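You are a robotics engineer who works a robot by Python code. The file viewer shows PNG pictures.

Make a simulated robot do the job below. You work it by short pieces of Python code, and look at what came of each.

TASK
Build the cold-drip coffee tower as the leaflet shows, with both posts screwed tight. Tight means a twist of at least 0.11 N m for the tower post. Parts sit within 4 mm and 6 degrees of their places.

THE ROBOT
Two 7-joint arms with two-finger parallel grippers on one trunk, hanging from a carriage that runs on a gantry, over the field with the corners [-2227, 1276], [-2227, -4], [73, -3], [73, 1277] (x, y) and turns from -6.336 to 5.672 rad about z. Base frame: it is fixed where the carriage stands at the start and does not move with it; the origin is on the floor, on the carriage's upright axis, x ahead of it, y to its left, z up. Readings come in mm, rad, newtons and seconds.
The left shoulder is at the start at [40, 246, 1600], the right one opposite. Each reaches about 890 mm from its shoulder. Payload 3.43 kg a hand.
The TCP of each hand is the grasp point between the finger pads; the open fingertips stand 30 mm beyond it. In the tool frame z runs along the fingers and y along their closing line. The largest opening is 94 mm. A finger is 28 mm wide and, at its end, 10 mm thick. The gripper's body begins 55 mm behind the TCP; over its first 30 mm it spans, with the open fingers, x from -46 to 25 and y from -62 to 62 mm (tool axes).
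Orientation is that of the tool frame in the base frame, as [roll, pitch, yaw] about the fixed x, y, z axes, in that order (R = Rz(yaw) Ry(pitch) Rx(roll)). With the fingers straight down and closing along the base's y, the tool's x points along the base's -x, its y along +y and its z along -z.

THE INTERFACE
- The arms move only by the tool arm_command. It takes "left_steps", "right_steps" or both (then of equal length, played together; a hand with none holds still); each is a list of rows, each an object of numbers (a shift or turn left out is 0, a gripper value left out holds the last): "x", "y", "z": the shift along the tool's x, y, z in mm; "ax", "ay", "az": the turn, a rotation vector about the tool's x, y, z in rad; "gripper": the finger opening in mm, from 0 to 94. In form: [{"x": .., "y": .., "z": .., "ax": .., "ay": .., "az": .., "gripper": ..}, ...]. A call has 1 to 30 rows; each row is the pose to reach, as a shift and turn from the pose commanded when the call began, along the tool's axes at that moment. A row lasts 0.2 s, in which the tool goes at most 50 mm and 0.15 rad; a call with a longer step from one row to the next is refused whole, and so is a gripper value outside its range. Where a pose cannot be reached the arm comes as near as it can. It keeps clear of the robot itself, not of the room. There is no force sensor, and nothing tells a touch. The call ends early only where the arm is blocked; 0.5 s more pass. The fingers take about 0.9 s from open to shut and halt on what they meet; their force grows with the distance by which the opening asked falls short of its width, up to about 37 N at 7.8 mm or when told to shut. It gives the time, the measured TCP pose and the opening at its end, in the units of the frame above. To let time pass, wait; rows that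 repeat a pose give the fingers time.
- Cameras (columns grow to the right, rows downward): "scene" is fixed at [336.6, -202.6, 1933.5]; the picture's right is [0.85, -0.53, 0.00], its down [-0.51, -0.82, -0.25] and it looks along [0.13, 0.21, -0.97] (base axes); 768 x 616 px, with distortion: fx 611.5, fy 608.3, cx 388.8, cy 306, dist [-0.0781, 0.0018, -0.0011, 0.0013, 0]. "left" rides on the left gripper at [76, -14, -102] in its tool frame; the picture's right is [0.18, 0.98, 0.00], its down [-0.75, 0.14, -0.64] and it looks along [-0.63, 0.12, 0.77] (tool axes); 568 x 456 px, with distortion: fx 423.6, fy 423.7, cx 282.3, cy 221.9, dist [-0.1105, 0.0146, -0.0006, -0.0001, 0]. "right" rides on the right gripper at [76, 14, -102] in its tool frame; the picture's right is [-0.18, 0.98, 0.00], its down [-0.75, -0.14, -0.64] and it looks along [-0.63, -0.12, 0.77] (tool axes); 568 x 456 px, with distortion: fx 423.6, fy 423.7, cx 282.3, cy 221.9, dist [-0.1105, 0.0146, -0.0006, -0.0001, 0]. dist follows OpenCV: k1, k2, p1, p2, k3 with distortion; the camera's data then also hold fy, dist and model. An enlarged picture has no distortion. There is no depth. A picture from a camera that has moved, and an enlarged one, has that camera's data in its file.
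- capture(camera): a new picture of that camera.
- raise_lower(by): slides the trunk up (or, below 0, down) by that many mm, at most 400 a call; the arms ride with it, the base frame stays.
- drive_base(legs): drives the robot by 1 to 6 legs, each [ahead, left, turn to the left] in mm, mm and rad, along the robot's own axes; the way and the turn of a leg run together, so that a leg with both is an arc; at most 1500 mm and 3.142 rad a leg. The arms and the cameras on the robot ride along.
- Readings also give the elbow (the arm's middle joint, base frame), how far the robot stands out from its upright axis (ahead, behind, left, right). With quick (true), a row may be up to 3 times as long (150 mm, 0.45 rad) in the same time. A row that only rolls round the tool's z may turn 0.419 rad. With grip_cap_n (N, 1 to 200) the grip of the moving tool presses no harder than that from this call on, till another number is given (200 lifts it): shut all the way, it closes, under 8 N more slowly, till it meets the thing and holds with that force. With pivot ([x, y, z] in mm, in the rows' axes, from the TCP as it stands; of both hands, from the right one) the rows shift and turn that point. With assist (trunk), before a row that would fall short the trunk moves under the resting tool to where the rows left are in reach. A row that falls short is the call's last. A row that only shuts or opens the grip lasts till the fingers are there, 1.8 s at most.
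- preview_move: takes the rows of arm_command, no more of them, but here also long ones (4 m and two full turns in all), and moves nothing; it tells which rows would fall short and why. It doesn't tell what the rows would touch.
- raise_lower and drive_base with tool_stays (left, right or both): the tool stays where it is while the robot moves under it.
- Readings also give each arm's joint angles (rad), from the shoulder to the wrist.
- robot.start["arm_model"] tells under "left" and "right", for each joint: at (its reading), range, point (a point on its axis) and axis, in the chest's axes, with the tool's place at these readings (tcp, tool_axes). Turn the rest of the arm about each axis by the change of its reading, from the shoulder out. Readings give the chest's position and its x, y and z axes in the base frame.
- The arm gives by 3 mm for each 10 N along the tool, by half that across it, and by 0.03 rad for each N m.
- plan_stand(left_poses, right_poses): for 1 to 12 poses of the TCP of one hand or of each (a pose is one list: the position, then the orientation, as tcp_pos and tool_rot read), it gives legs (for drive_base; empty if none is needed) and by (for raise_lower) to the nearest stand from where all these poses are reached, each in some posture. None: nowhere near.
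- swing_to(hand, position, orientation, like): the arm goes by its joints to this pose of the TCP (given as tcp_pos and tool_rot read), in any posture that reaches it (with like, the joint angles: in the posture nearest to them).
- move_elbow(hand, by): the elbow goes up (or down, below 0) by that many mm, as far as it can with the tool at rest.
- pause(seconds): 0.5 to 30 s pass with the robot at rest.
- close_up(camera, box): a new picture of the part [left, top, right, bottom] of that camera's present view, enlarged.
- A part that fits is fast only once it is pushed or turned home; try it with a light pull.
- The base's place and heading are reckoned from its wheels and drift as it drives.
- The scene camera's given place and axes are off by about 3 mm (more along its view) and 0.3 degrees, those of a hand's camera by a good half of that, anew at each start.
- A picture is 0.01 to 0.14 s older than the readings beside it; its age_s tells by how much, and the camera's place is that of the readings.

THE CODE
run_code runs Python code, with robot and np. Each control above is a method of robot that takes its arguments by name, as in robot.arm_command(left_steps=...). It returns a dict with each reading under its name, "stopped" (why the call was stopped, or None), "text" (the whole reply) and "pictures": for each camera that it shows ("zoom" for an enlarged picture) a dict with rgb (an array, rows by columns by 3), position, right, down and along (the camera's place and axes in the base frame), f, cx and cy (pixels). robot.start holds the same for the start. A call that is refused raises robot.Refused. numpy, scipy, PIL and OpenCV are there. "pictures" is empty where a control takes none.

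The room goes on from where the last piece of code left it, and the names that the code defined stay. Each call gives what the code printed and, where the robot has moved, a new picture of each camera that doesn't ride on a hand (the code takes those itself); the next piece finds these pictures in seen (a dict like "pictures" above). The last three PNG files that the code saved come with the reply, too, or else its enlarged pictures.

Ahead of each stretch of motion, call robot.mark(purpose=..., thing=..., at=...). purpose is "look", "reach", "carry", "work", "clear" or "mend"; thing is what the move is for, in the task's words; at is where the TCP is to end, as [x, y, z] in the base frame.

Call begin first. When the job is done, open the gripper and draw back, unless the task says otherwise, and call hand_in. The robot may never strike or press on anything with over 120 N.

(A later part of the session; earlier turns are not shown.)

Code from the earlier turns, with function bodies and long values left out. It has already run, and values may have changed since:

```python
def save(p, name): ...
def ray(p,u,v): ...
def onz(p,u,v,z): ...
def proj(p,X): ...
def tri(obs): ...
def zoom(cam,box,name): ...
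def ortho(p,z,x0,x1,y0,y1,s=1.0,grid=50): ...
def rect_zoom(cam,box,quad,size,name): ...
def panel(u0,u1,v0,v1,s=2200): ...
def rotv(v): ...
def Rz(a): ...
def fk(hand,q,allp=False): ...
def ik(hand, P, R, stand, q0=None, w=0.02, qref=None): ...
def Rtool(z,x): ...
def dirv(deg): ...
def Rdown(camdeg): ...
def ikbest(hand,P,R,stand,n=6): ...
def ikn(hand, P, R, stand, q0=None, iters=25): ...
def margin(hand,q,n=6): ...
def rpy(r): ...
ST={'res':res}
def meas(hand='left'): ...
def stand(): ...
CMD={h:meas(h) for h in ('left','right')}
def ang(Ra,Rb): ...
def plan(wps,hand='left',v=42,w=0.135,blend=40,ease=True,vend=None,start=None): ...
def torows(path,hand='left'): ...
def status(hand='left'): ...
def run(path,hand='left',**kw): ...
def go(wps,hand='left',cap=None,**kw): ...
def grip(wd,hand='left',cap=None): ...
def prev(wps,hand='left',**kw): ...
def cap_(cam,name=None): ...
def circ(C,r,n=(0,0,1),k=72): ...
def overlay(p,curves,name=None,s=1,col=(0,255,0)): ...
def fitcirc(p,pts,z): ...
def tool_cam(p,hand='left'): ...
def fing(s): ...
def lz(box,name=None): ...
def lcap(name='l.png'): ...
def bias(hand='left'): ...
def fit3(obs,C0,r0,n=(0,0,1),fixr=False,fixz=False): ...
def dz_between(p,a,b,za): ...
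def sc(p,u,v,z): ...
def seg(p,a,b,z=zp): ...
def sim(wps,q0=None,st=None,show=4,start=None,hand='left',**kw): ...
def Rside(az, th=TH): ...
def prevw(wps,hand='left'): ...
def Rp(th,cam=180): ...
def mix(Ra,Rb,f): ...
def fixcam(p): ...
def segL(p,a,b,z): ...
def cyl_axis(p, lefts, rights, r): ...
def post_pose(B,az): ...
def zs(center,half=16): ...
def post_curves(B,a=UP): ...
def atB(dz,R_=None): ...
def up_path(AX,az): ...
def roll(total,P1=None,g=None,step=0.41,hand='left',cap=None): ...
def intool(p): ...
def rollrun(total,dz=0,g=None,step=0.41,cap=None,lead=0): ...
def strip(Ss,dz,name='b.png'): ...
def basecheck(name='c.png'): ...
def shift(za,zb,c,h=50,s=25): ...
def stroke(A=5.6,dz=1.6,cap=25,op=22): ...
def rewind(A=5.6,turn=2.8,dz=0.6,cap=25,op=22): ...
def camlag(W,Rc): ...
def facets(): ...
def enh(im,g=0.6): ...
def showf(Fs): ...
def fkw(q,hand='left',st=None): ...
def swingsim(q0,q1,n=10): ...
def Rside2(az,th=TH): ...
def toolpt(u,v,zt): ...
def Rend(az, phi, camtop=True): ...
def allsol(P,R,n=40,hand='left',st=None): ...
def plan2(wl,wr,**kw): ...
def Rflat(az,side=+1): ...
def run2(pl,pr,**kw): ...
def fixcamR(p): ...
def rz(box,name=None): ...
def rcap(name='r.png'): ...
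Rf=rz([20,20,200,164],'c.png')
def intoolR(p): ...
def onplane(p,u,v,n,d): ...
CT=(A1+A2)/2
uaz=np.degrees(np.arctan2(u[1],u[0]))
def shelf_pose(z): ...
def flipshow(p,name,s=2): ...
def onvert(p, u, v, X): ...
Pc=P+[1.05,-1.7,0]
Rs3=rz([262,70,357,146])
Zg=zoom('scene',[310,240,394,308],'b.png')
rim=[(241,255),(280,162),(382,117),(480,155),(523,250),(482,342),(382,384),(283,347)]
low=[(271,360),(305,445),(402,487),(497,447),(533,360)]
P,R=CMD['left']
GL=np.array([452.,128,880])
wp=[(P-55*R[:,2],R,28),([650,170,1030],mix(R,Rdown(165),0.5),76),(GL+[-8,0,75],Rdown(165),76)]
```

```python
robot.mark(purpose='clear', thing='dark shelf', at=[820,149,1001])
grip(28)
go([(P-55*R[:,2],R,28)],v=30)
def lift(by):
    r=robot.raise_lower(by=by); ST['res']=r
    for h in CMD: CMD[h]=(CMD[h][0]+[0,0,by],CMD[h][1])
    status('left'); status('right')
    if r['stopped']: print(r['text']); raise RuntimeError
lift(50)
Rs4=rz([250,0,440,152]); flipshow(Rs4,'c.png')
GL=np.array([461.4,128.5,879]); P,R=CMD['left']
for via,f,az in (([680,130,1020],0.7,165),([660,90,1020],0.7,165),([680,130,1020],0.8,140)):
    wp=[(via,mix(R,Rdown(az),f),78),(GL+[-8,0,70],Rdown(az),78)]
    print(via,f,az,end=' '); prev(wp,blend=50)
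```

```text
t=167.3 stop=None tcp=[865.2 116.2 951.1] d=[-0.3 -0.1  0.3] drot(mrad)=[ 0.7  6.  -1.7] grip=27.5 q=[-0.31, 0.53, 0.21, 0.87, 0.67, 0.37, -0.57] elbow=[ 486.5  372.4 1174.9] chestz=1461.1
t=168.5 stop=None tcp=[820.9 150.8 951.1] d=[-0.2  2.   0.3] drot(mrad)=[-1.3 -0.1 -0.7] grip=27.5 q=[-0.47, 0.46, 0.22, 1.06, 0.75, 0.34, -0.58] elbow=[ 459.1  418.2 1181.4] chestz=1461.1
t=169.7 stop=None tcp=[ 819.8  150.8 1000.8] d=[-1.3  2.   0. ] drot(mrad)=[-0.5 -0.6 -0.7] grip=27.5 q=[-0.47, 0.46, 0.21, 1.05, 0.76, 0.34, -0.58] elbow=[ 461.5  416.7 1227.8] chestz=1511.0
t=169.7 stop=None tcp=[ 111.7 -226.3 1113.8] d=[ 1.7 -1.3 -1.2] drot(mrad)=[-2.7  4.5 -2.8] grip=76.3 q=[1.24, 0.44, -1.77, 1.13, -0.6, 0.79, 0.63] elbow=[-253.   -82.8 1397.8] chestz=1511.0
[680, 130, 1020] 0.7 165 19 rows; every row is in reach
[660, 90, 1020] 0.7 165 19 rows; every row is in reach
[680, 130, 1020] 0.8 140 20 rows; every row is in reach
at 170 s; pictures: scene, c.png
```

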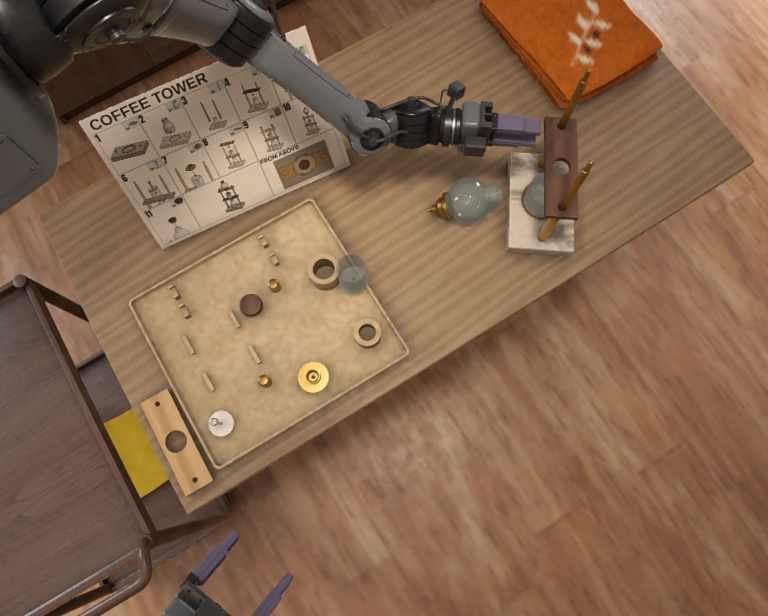

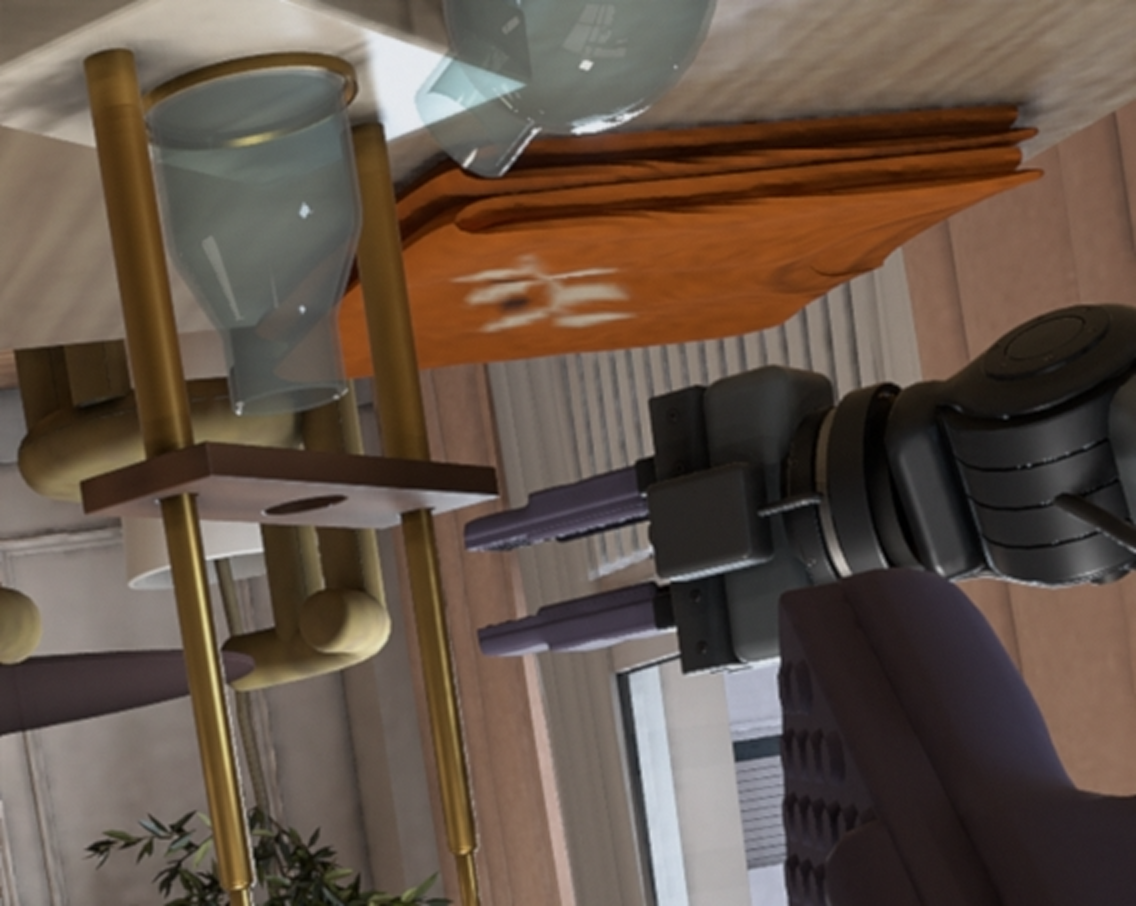

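```python
robot.mark(purpose='reach', thing='glass chamber', at=[461,128,882])
wp=[([670,110,1020],mix(R,Rdown(165),0.7),78),(GL+[-6,0,62],Rdown(165),78)]
go(wp,blend=50)
L18=lcap(); Lq=lz([170,0,400,200],'a.png')
```

```text
t=176.8 stop=None tcp=[455.3 129.7 940.1] d=[-0.1  1.2 -0.9] drot(mrad)=[-0.5 -4.   3.2] grip=77.5 q=[-0.39, -0.13, 0.67, 1.9, -1.19, -1.42, 1.72] elbow=[ 281.9  393.1 1191. ] chestz=1510.9
at 177 s; pictures: scene, l.png, a.png
```

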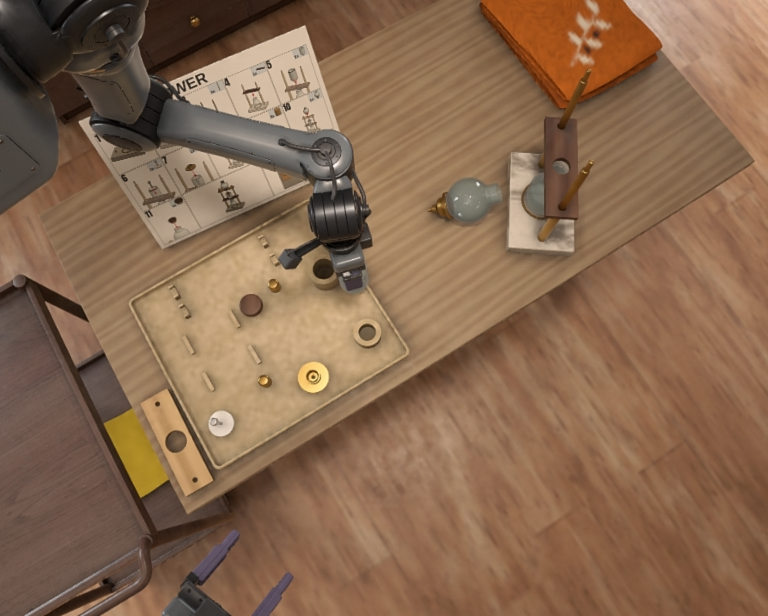

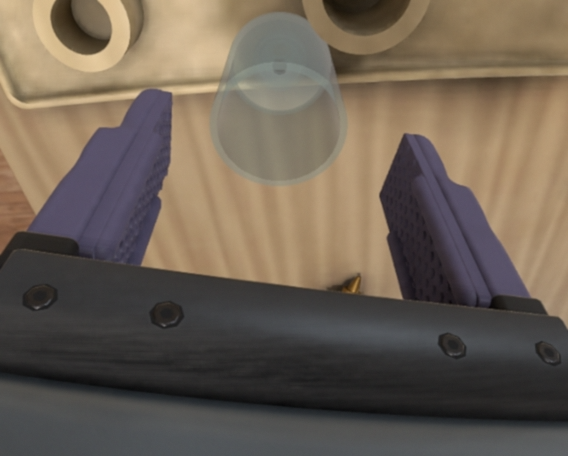

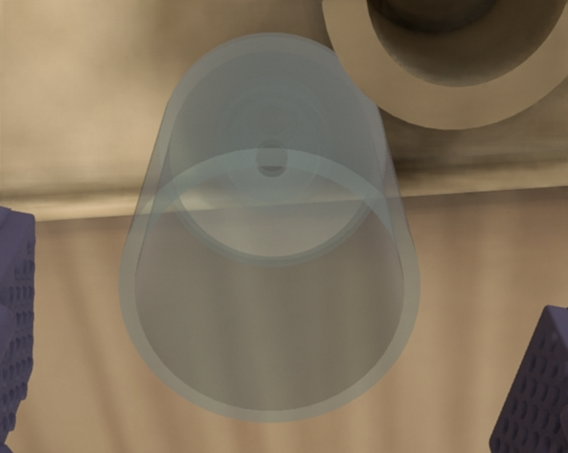

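```python
rimL=[(118,288),(150,200),(205,162),(271,148),(335,163),(392,207),(420,292),(385,375),(330,411),(270,423),(205,409),(150,368)]
lowL=[(165,105),(205,55),(272,32),(330,48)]
f=fit3([(Lq,rimL)],GL,28.25,fixr=True); print(f); print(fitcirc(Lq,rimL,879))
print(fit3([(Lq,lowL+[(272,266),(215,251),(330,248)])],GL-[0,0,75],28.25,fixr=True))
print('hole',onz(Lq,272,158,806))
overlay(Lq,[circ(f[0],28.25),circ(f[0]-[0,0,75],28.25),circ(f[0]-[0,0,72],4)],'a.png',s=1.5);
```

```text
(array([461.5, 126.2, 886. ]), 28.25, 0.14)
(array([465.2, 125.8, 879. ]), 29.51, 0.14)
(array([460.1, 126.3, 816.1]), 28.25, 0.37)
hole [463.6 126.1 806. ]
at 177 s; pictures: a.png
```

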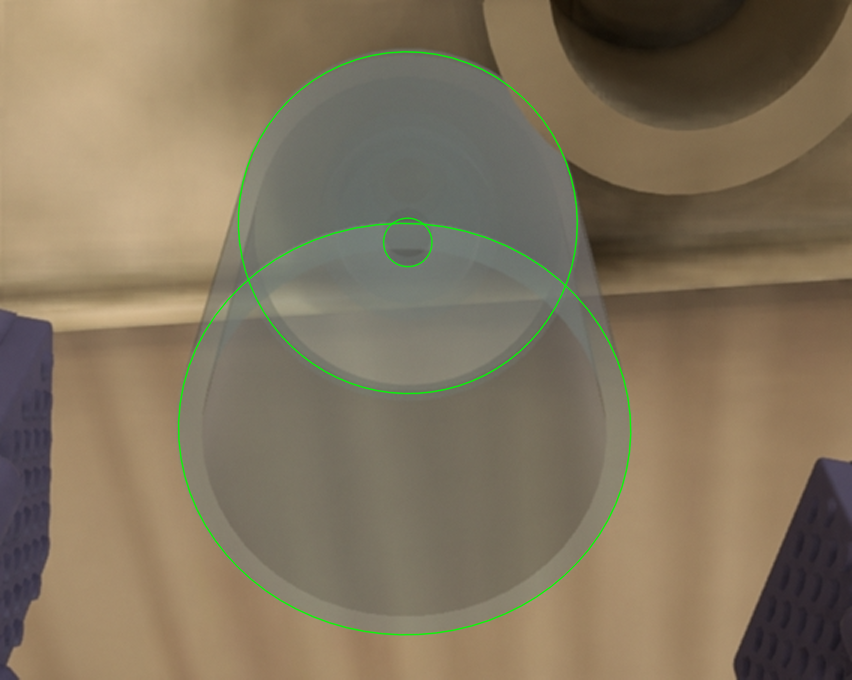

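```python
go([([461.3,125.3,915],Rdown(165),72),([461.3,125.3,889],Rdown(165),72)],v=20,blend=8)
Lq2=lz([150,40,430,280],'a.png')
```

```text
t=178.2 stop=None tcp=[462.  124.7 889.2] d=[ 0.7 -0.6  0.2] drot(mrad)=[ 0.6 -0.2  6.2] grip=71.7 q=[-0.48, 0.1, 0.41, 1.74, -0.86, -1.22, 1.69] elbow=[ 350.3  424.6 1199. ] chestz=1510.9
at 178 s; pictures: scene, a.png
```

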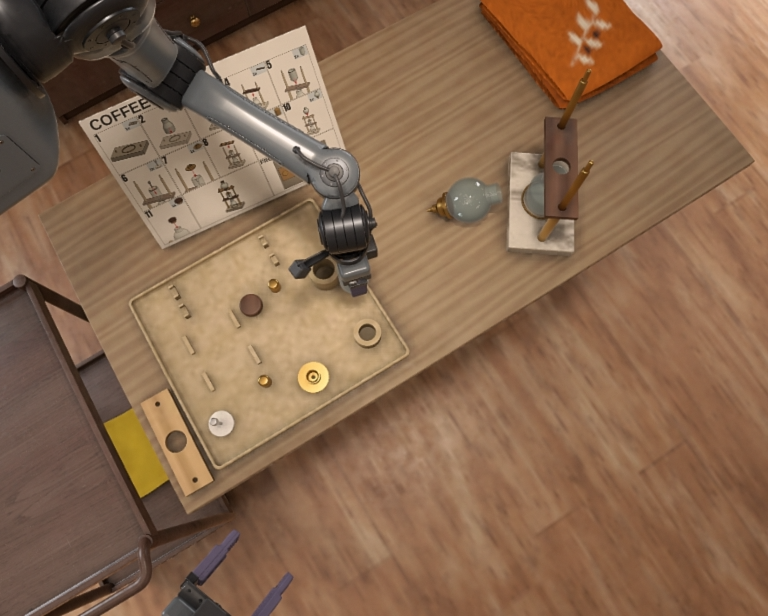

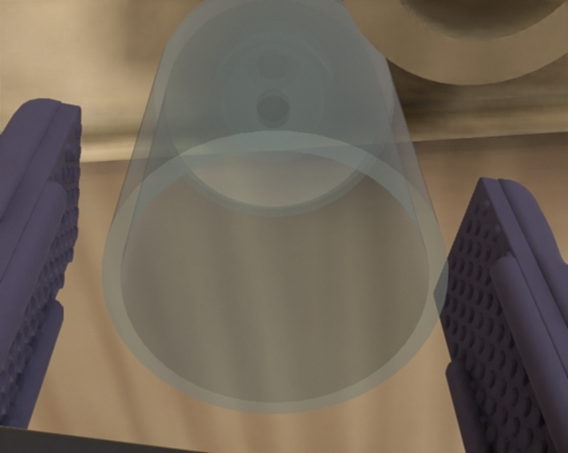

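```python
rim2=[(102,275),(135,190),(200,145),(273,130),(350,147),(415,193),(448,278),(412,360),(345,402),(274,414),(200,400),(137,357)]
f=fit3([(intool(Lq2),rim2)],[0,0,3],28.2,fixr=True); print(f, fit3([(Lq2,rim2)],GL,28.2,fixr=True), Lq2['pose'][0])
P,R=CMD['left']
if abs(f[0][1])>0.8 or abs(f[0][0])>1.5:
    run([(P+R@np.array([f[0][0],f[0][1],0]),R,66)])
grip(0,cap=15)
Lq3=lz([150,0,430,280],'a.png')
```

```text
(array([0.5, 0.2, 1.5]), 28.2, 0.35) (array([461.4, 125.8, 888. ]), 28.2, 0.35) [461.9 125.5 889.7]
t=179.6 stop=None tcp=[462.1 124.8 889.2] d=[ 0.8 -0.5  0.2] drot(mrad)=[ 0.1 -2.1  6.2] grip=55.9 q=[-0.48, 0.1, 0.41, 1.74, -0.86, -1.22, 1.69] elbow=[ 349.8  423.2 1201.5] chestz=1510.9
at 180 s; pictures: scene, a.png
```

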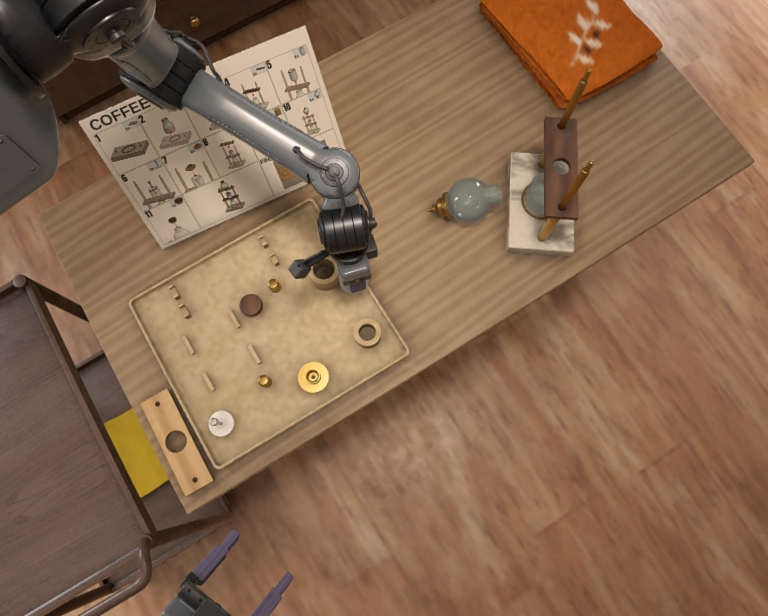

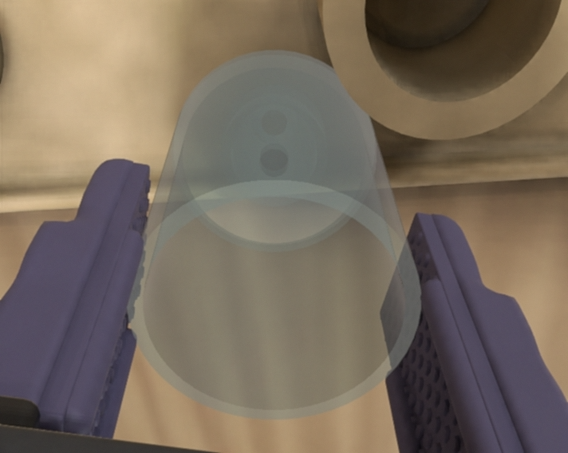

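```python
Zc0=zs(np.r_[CT[:2]+[1,-2.5],957],16); save(Zc0,'b.png')
P,R=CMD['left']; RT=Rdown(uaz+90); nrm=dirv(uaz+90)
wp=[(P+[0,0,75],R),(CT+130*nrm+[0,0,1085],RT),(CT+[0,0,1082],RT),(CT+[0,0,1071],RT)]
prev(wp,blend=40,v=38); q=sim(wp,blend=40,v=38)
```

```text
16 rows; every row is in reach
0 [461.3 125.3 907.3] 0.0 [-0.45, 0.04, 0.5, 1.79, -0.98, -1.28, 1.71] elb [ 329.9  416.8 1195.1] wr [ 461.3  125.3 1097.3]
4 [544.7 131.5 997.7] 0.0 [-0.07, -0.32, 1.1, 1.99, -0.71, -1.7, 0.66] elb [ 234.9  289.3 1180.7] wr [ 544.7  131.5 1187.7]
8 [ 680.4  141.7 1052.6] 0.0 [0.18, -0.03, 1.31, 1.8, -0.63, -1.88, 0.22] elb [ 346.   225.1 1178.5] wr [ 680.4  141.7 1242.6]
12 [ 809.1  112.2 1083.6] 0.0 [0.27, 0.37, 1.22, 1.37, -0.54, -1.84, 0.11] elb [ 475.6  216.7 1219.5] wr [ 809.1  112.2 1273.6]
15 [ 865.5   71.2 1071. ] 0.0 [0.35, 0.59, 1.05, 0.97, -0.47, -1.65, 0.15] elb [ 538.6  211.7 1265.6] wr [ 865.5   71.1 1261. ]
at 180 s; pictures: scene, b.png
```

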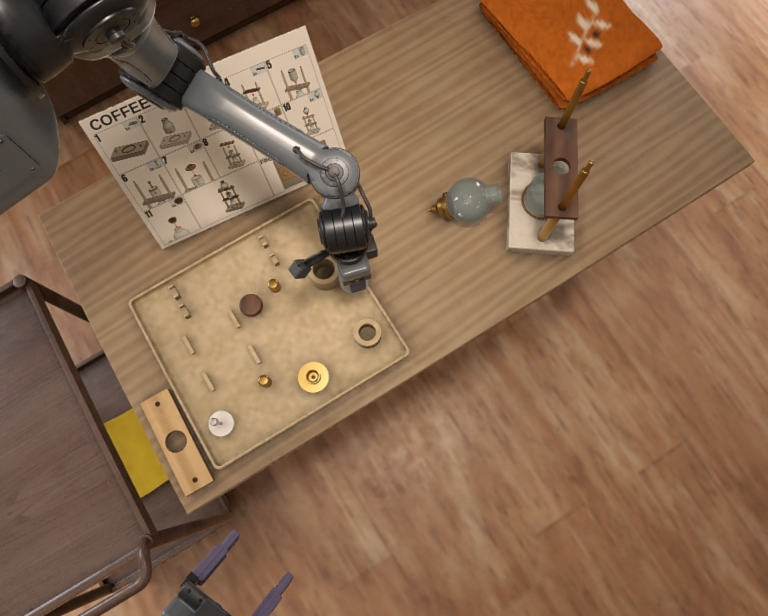

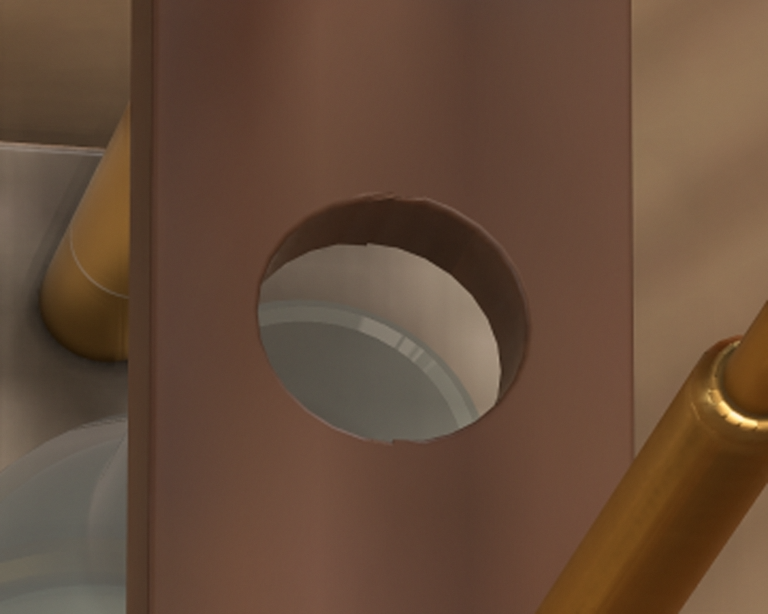

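```python
HC=fitcirc(Zc0,[(256,312),(290,228),(390,193),(490,230),(531,325),(495,408),(395,444),(293,402)],957.3); print(HC)
robot.mark(purpose='carry', thing='glass chamber', at=[865.5,71,1034])
go(wp,blend=40,v=38)
Lq4=lz([150,0,430,280],'a.png'); Zc1=zs(np.r_[CT[:2]+[1,-2.5],985],24)
overlay(Zc1,[circ(HC[0]+[0,0,37],28.2),circ(HC[0]+[0,0,112],28.2),circ(HC[0],16.5)],'b.png')
Rs5=rz([262,30,380,125]); flipshow(Rs5,'c.png')
```

```text
(array([866.4,  68. , 957.3]), 16.64, 0.38)
t=184.9 stop=None tcp=[ 865.4   73.3 1070.6] d=[-0.1  2.1 -0.4] drot(mrad)=[ 1.5 -2.3 -0.4] grip=55.7 q=[0.6, 1.17, -0.49, 0.48, -1.34, -0.28, 1.48] elbow=[ 635.7  223.  1406.2] chestz=1511.0
at 185 s; pictures: scene, a.png, b.png, c.png
```

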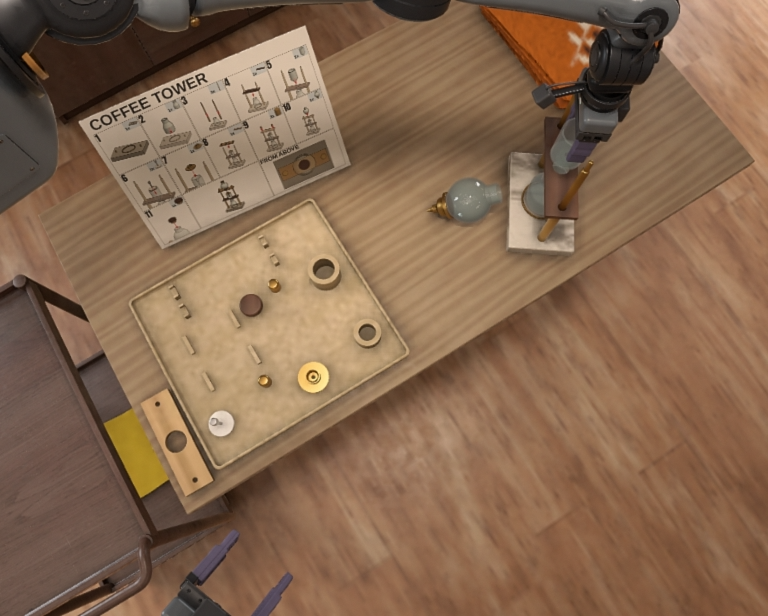

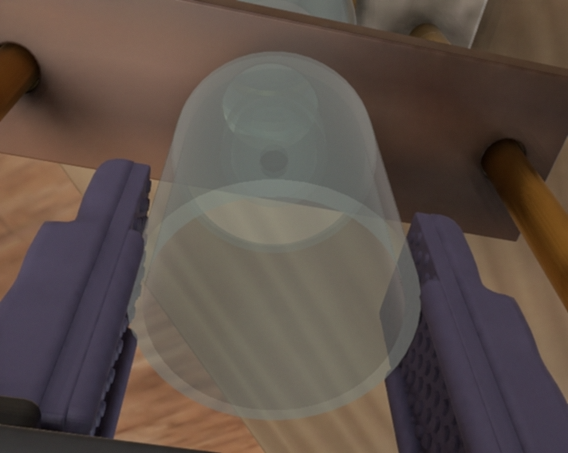

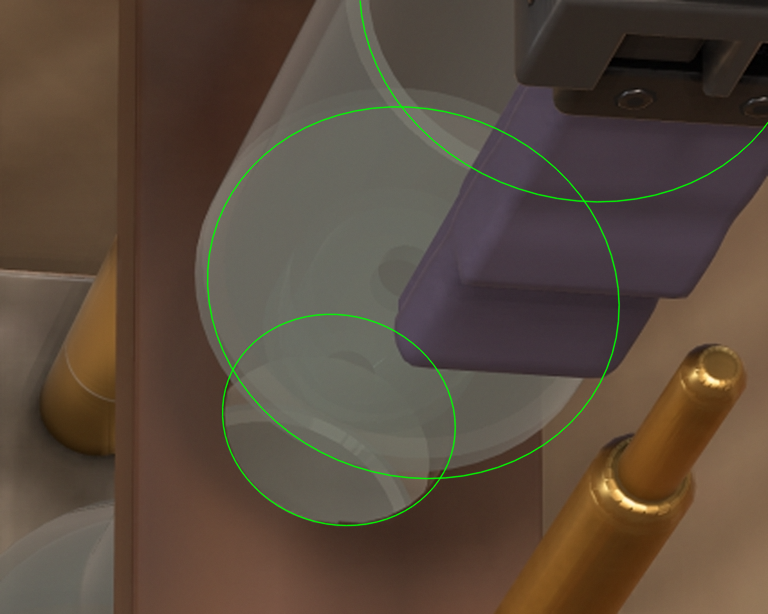

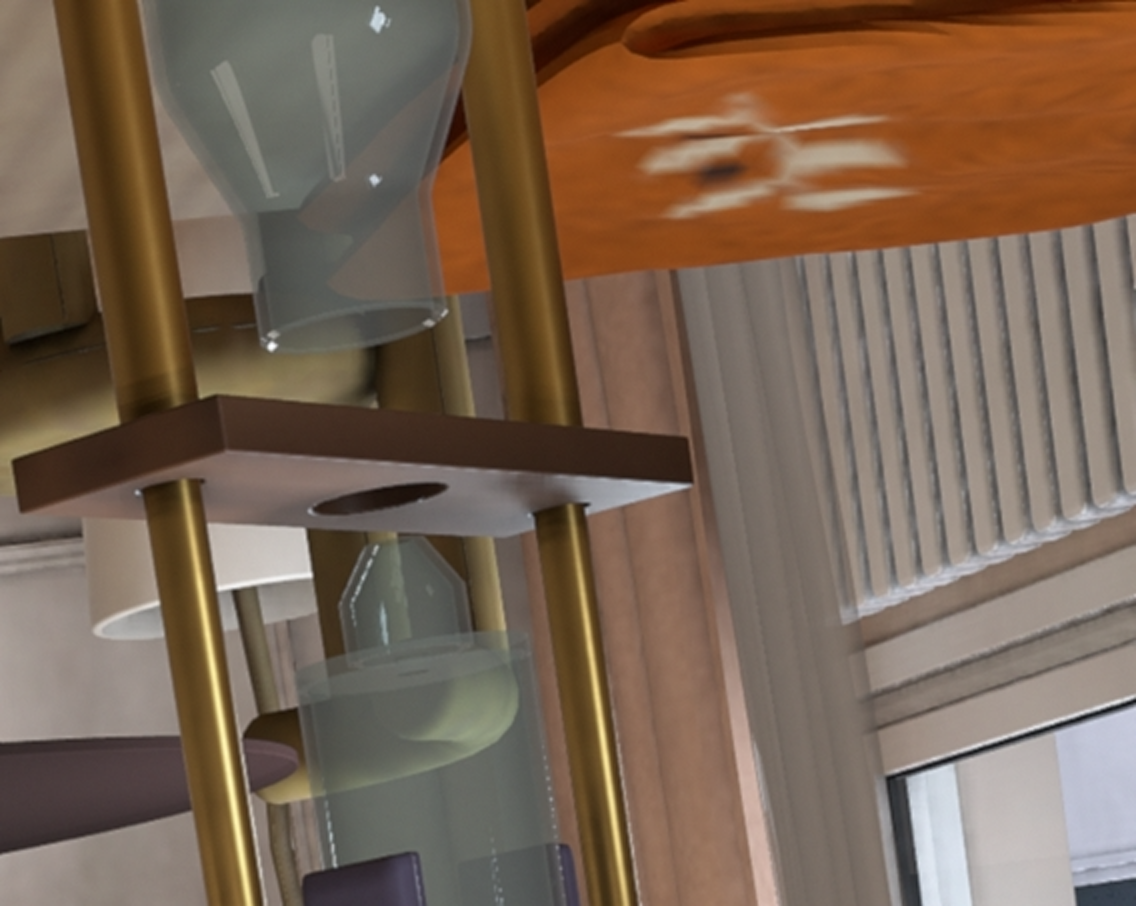

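```python
P,R=CMD['left']; Pc=P+[0.5,-2.1,0]
go([(Pc-[0,0,8],R),(np.r_[Pc[:2],1034],R)],v=10,blend=3)
Rs5=rz([262,40,357,116]); flipshow(Rs5,'c.png'); Zc1=zs(np.r_[CT[:2]+[1,-2.5],985],24)
overlay(Zc1,[circ(HC[0],28.2),circ(HC[0]+[0,0,75],28.2)],'b.png'); Lq4=lz([150,0,430,280],'a.png'); print(Lq4['pose'][0]-CMD['left'][0])
```

```text
t=187.4 stop=None tcp=[ 865.4   70.1 1034.6] d=[-0.6  1.   0.6] drot(mrad)=[-3.1 -1.5 -1.4] grip=55.7 q=[0.79, 1.02, -0.41, 0.08, -1.19, -0.45, 1.13] elbow=[ 616.5  172.  1404.2] chestz=1511.0
[-0.6  1.3  0.1]
at 187 s; pictures: scene, c.png, b.png, a.png
```

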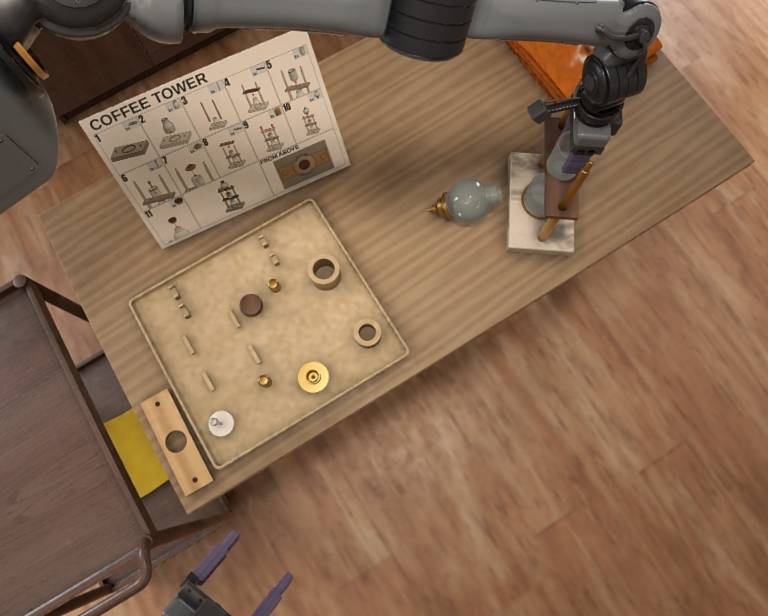

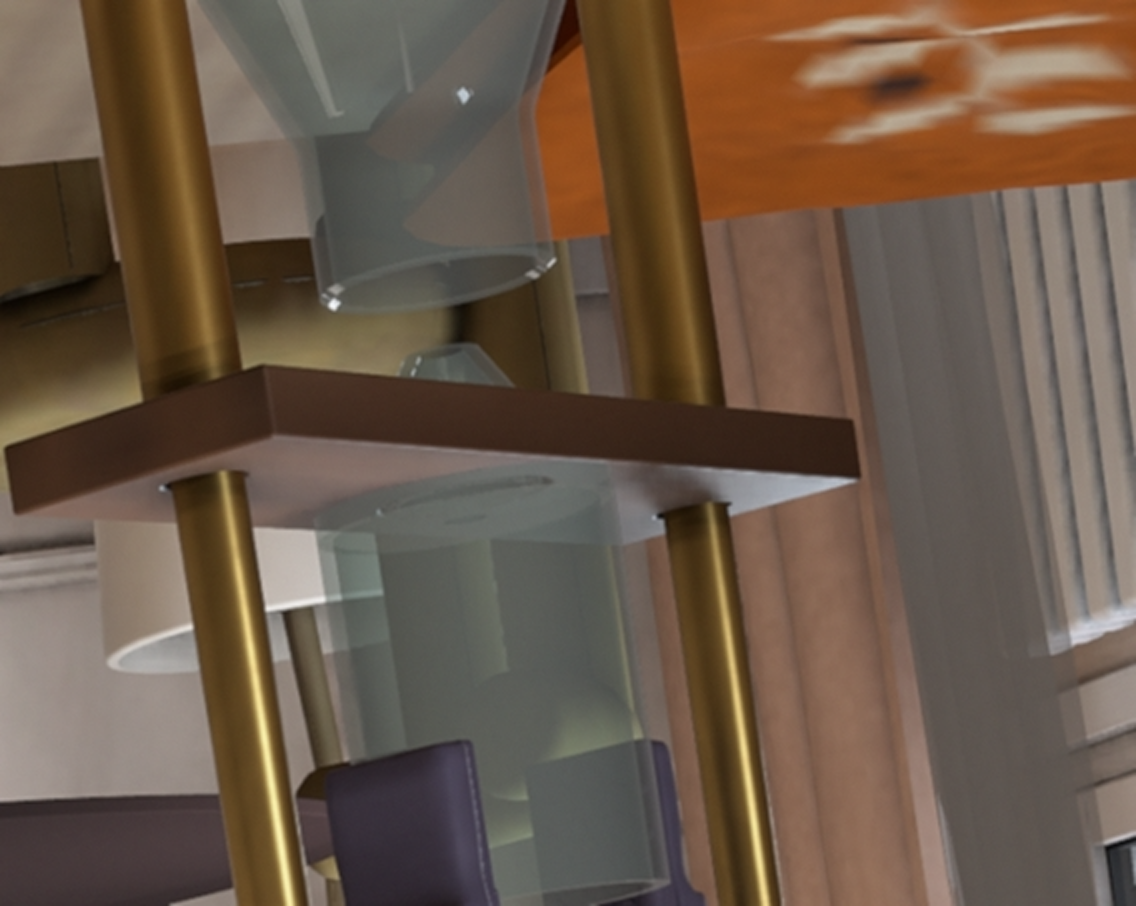

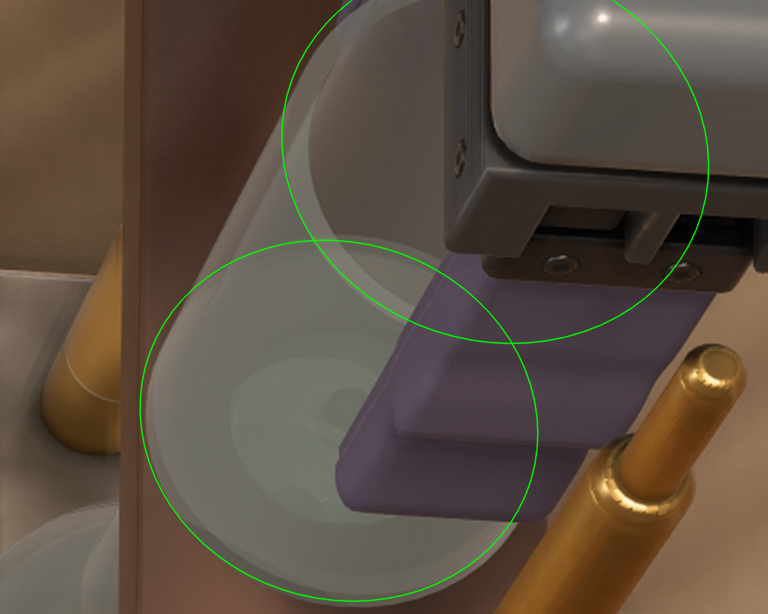

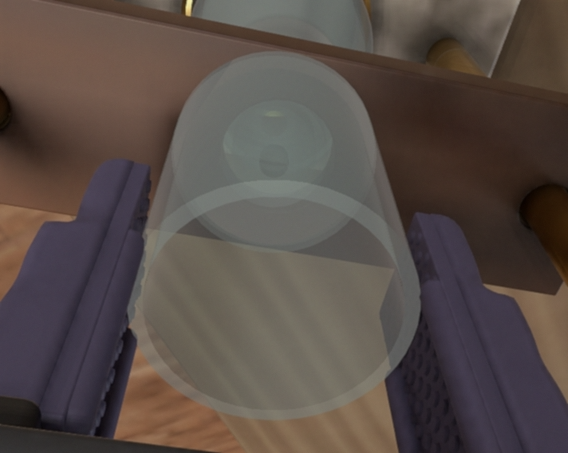

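```python
P,R=CMD['left']
run([(P-[0,0,1.2],R,None)])
robot.mark(purpose='clear', thing='glass chamber', at=[865.5,71,1082])
grip(70)
go([(P+[0,0,48],R,70)],v=25)
Lq5=lz([150,0,430,224],'a.png'); Rs5=rz([262,40,380,135]); flipshow(Rs5,'c.png'); Zf=zoom('scene',[190,350,340,450],'b.png')
```

```text
t=187.9 stop=None tcp=[ 866.1   70.6 1034.6] d=[0.1 1.5 1.8] drot(mrad)=[-0.9  3.1 -2.4] grip=55.7 q=[0.76, 1.03, -0.29, 0.09, -1.18, -0.54, 1.09] elbow=[ 618.2  177.8 1400.6] chestz=1512.4
t=188.6 stop=None tcp=[ 865.    70.2 1030.5] d=[-1.   1.1 -2.3] drot(mrad)=[-0.9  3.1 -2.4] grip=69.6 q=[0.76, 1.02, -0.27, 0.08, -1.16, -0.56, 1.07] elbow=[ 617.4  174.1 1398.8] chestz=1512.3
t=189.8 stop=None tcp=[ 867.1   69.5 1080.5] d=[ 1.1  0.4 -1.5] drot(mrad)=[ 0.7 -1.7 -0.4] grip=69.6 q=[0.62, 1.18, -0.5, 0.48, -1.36, -0.29, 1.49] elbow=[ 634.2  222.2 1412.7] chestz=1512.9
at 190 s; pictures: scene, a.png, c.png, b.png
```

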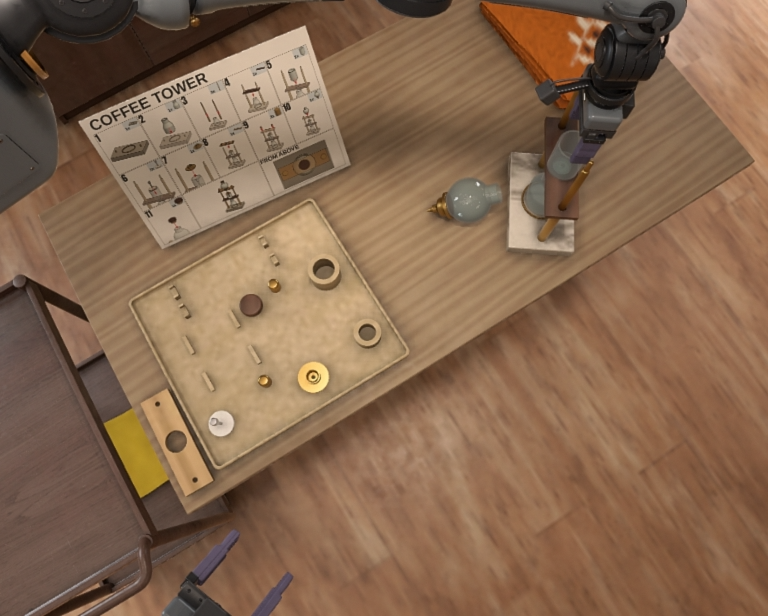

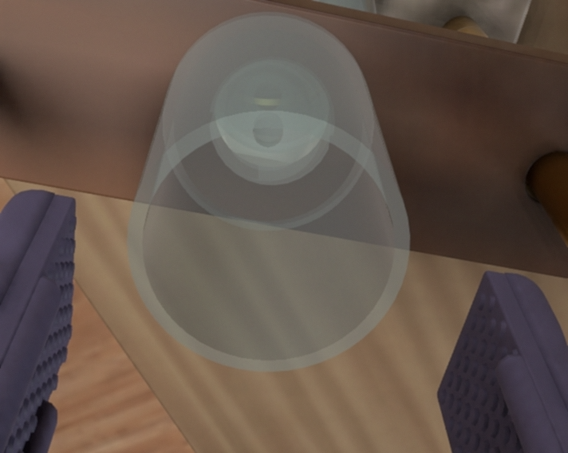

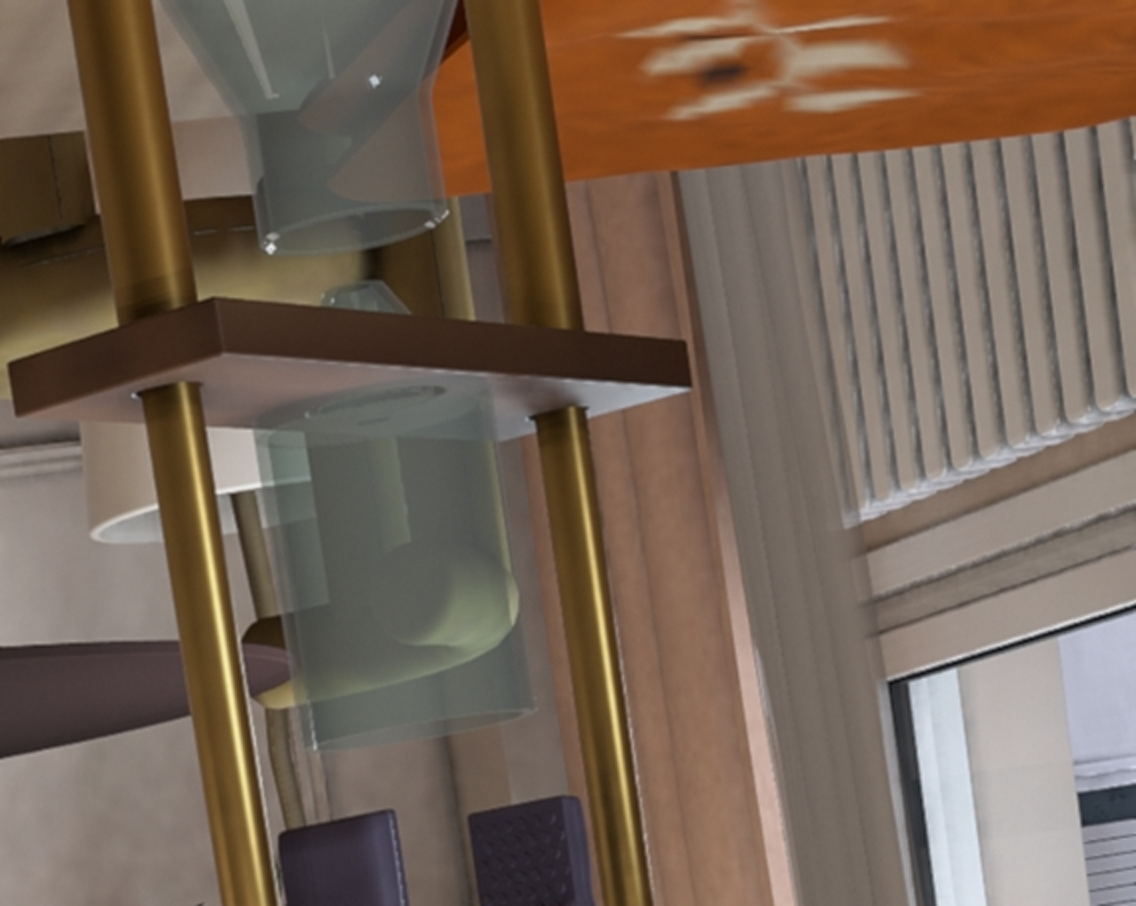

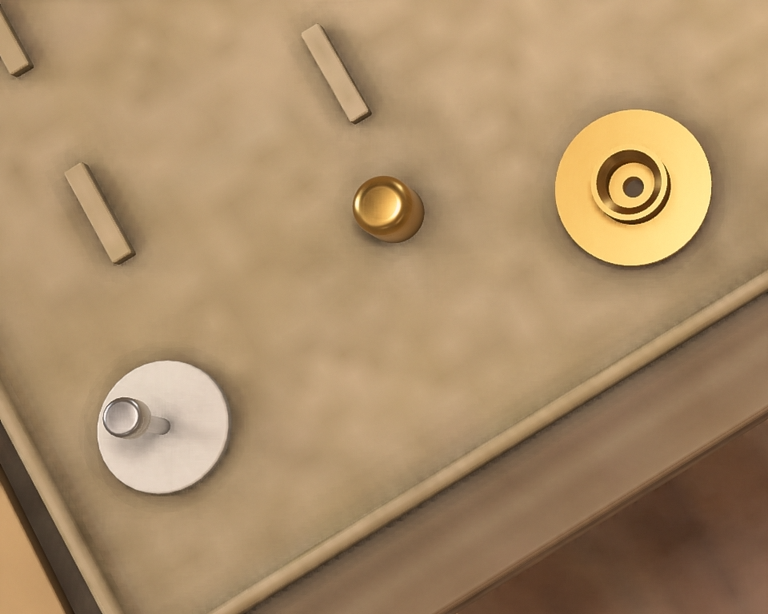

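```python
rim3=[(128,240),(155,165),(205,125),(268,110),(330,125),(383,168),(410,242),(380,320),(330,358),(269,371),(205,357),(158,320)]
GR=fit3([(Lq5,rim3)],[866,71,1032],28.2,fixr=True); print(GR)
FL=np.array([108.,23.5,846]); P,R=CMD['left']
for az in (144,100,60):
    wp=[(P+100*nrm,R,26),([420,20,1020],Rdown((144+az)/2),26),(FL+[0,0,75],Rdown(az),26)]
    back=[(FL+[0,0,23],Rdown(az)),(FL+[0,0,120],Rdown(az)),([450,0,1050],Rdown((144+az)/2)),(CT+110*nrm+[0,0,1128],R),(CT+[0,0,1125],R),(CT+[0,0,1044],R)]
    print(az,prevw(wp+back))
q=sim(wp+back,show=4,blend=60)
```

```text
(array([ 867.1,   69.2, 1031.5]), 28.2, 0.27)
144 left hand would fall short: row 3, 6, 7, 8, 9 (row 3: joint 5, 7 at its end (1 is at the shoulder); short by 316.0 mm and 0.0 rad; another posture of the arm reaches the last pose; with assist the robot looks for a place from which the rows are in reach)
100 every row is in reach
60 every row is in reach
0 [ 849.1   81.3 1082. ] 0.0 [0.34, 1.28, -0.4, 0.79, -1.34, -0.16, 1.7] elb [ 644.1  265.4 1418.5] wr [ 849.1   81.3 1272. ]
4 [ 701.8  103.3 1067.8] 0.0 [-0.27, 1.73, -0.55, 1.7, -0.74, 0.06, 2.36] elb [ 657.1  294.9 1542.6] wr [ 701.8  103.2 1257.8]
8 [ 543.5   56.5 1041. ] 0.0 [-0.05, 1.3, -0.43, 1.92, -1.2, -0.42, 2.24] elb [ 641.7  305.6 1408.3] wr [ 543.5   56.5 1231. ]
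12 [ 385.    21.  1008.6] 0.0 [0.41, 0.95, -0.94, 1.94, -1.38, -0.68, 2.29] elb [ 589.5  218.1 1320.8] wr [ 385.    21.  1198.6]
16 [225.7  22.2 958.3] 0.0 [0.63, 0.56, -1.38, 1.77, -1.32, -0.82, 2.22] elb [ 493.8  125.8 1272.7] wr [ 225.7   22.2 1148.3]
20 [108.   23.5 883.3] 0.0 [0.65, 0.21, -1.59, 1.36, -1.07, -0.81, 1.87] elb [ 381.4   92.8 1243.5] wr [ 108.    23.5 1073.3]
24 [168.   19.4 980.7] 0.0 [0.82, 0.4, -1.58, 1.76, -1.37, -0.73, 2.34] elb [ 449.    68.  1291.6] wr [ 168.    19.4 1170.7]
28 [ 330.     8.2 1020.5] 0.0 [0.97, 0.87, -1.62, 1.99, -1.23, -0.55, 2.43] elb [ 579.4  122.2 1374.5] wr [ 330.     8.2 1210.5]
32 [ 489.    16.8 1059.3] 0.0 [1.02, 1.29, -1.57, 1.99, -1.13, -0.34, 2.37] elb [ 645.1  222.8 1447.5] wr [ 489.    16.8 1249.3]
36 [ 639.8   79.  1095.3] 0.0 [0.98, 1.64, -1.53, 1.87, -1.04, -0.12, 2.29] elb [ 657.   322.5 1509. ] wr [ 639.8   79.  1285.3]
40 [ 788.4  119.9 1125.9] 0.0 [0.95, 1.7, -1.45, 1.46, -1.08, 0.13, 2.19] elb [ 655.   338.1 1522.7] wr [ 788.4  119.9 1315.9]
44 [ 865.5   71.2 1058.6] 0.0 [0.94, 1.25, -1.45, 0.64, -1.12, 0.26, 1.83] elb [ 641.4  216.9 1436.1] wr [ 865.5   71.1 1248.6]
45 [ 865.5   71.2 1044. ] 0.0 [0.92, 1.21, -1.48, 0.58, -1.09, 0.3, 1.83] elb [ 636.3  207.3 1425.7] wr [ 865.5   71.1 1234. ]
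at 190 s; pictures: scene
```

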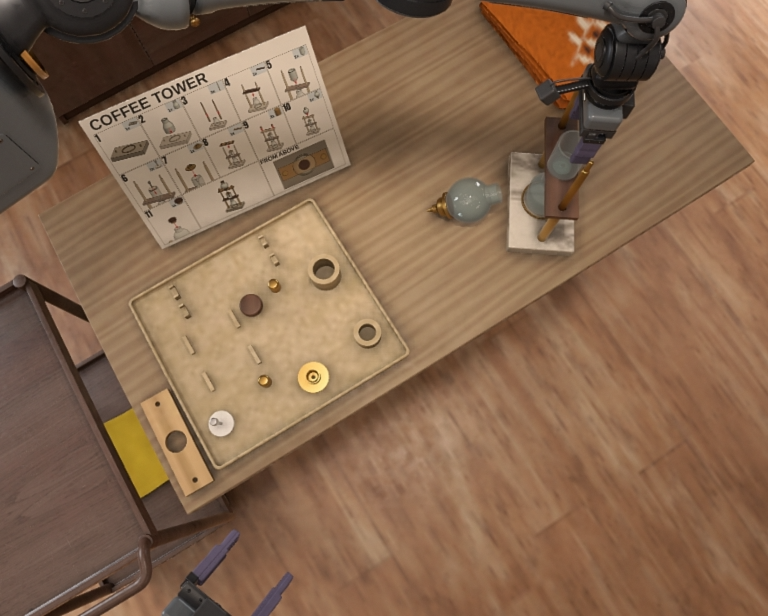

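```python
robot.mark(purpose='reach', thing='filter', at=[108,23,869])
wp=[(P+100*nrm,R,26),([420,20,1020],Rdown(100),26),(FL+[0,0,100],Rdown(60),26),(FL+[0,0,62],Rdown(60),26)]
prev(wp,blend=50)
go(wp,blend=50)
L19=lcap(); Lf=lz([200,0,380,200],'a.png')
```

```text
22 rows; every row is in reach
t=194.7 stop=None tcp=[107.7  23.6 906.7] d=[-0.3  0.1 -1.3] drot(mrad)=[-1.2 -0.   0.8] grip=26.6 q=[0.76, 0.21, -1.69, 1.45, -1.13, -0.74, 2.05] elbow=[ 382.4   66.1 1261.1] chestz=1510.4
at 195 s; pictures: scene, l.png, a.png
```

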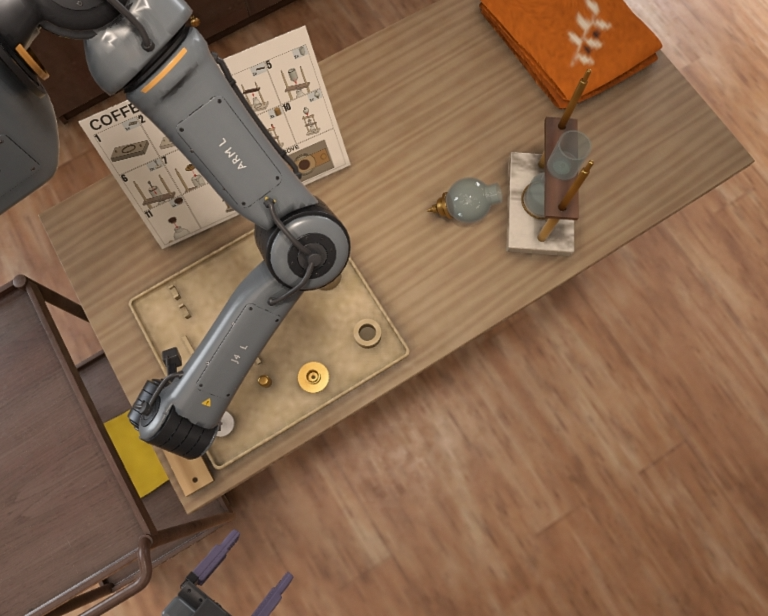

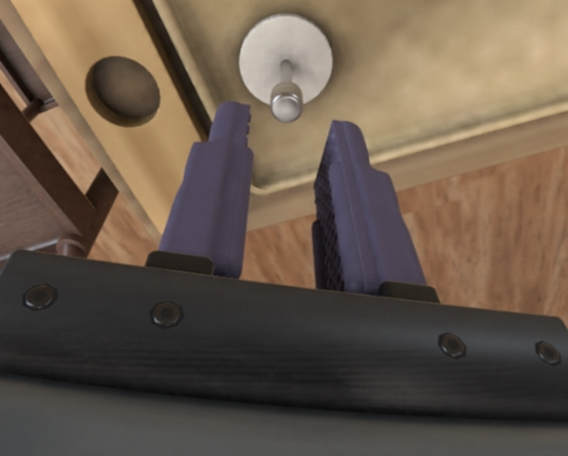

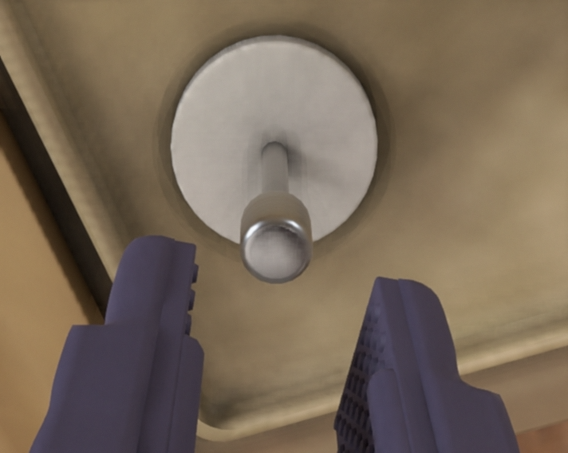

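```python
Zg2=zs(np.r_[HC[0][:2],1000],26); save(Zg2,'b.png')
disc=[(170,145),(195,78),(272,40),(350,78),(378,145),(350,215),(200,215)]
print('scene disc',fitcirc(Zf,[(97,428),(115,380),(168,360),(212,382),(229,425),(205,475),(158,493),(115,473)],790))
for z in (788,790,792):
    d=fitcirc(Lf,disc,z); print(d, onvert(Lf,276,254,d[0]))
print(tri([(Lf,276,254),(Zf,121,417)]),tri([(Lf,276,254),(Rf,121,375)]))
print(fitcirc(Lf,[(240,245),(250,273),(276,284),(303,272),(313,245)],845))
```

```text
scene disc (array([109. ,  21.2, 790. ]), 24.01, 0.83)
(array([108.7,  21.8, 788. ]), 24.4, 0.55) (-0.08, 843.56)
(array([108.9,  22.4, 790. ]), 24.18, 0.54) (-0.08, 845.06)
(array([109.1,  23.1, 792. ]), 23.96, 0.54) (-0.08, 846.56)
(array([108.5,  21.3, 842.3]), [0.0, 0.0]) (array([108.1,  21. , 845. ]), [1.5, 1.5])
(array([109.1,  23.2, 845. ]), 6.95, 0.09)
at 195 s; pictures: b.png
```

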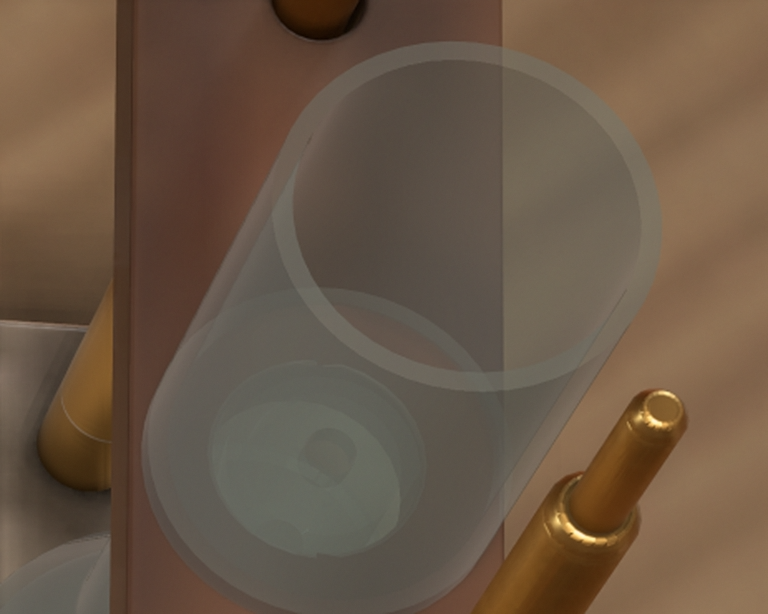

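```python
GS=fitcirc(Zg2,[(273,205),(310,95),(455,41),(590,85),(661,225),(620,335),(485,391),(345,345)],1032.3); print('rim scene',GS, fitcirc(Zg2,[(293,205),(455,60),(641,225),(485,372)],1032.3))
print(Lf['pose'][0]-CMD['left'][0])
go([([109.0,22.6,868.6],Rdown(60),24)],v=18)
Lf2=lz([215,20,365,190],'a.png')
```

```text
rim scene (array([ 867.2,   66.7, 1032.3]), 28.1, 0.37) (array([ 867.2,   66.5, 1032.3]), 24.94, 0.03)
[-0.6 -0.4 -0.5]
t=196.0 stop=None tcp=[109.3  22.5 868.7] d=[ 0.3 -0.1  0.1] drot(mrad)=[ 1.3 -3.7  0.8] grip=23.8 q=[0.72, 0.18, -1.73, 1.32, -1.0, -0.72, 1.93] elbow=[ 374.7   75.6 1254.5] chestz=1510.4
at 196 s; pictures: scene, a.png
```

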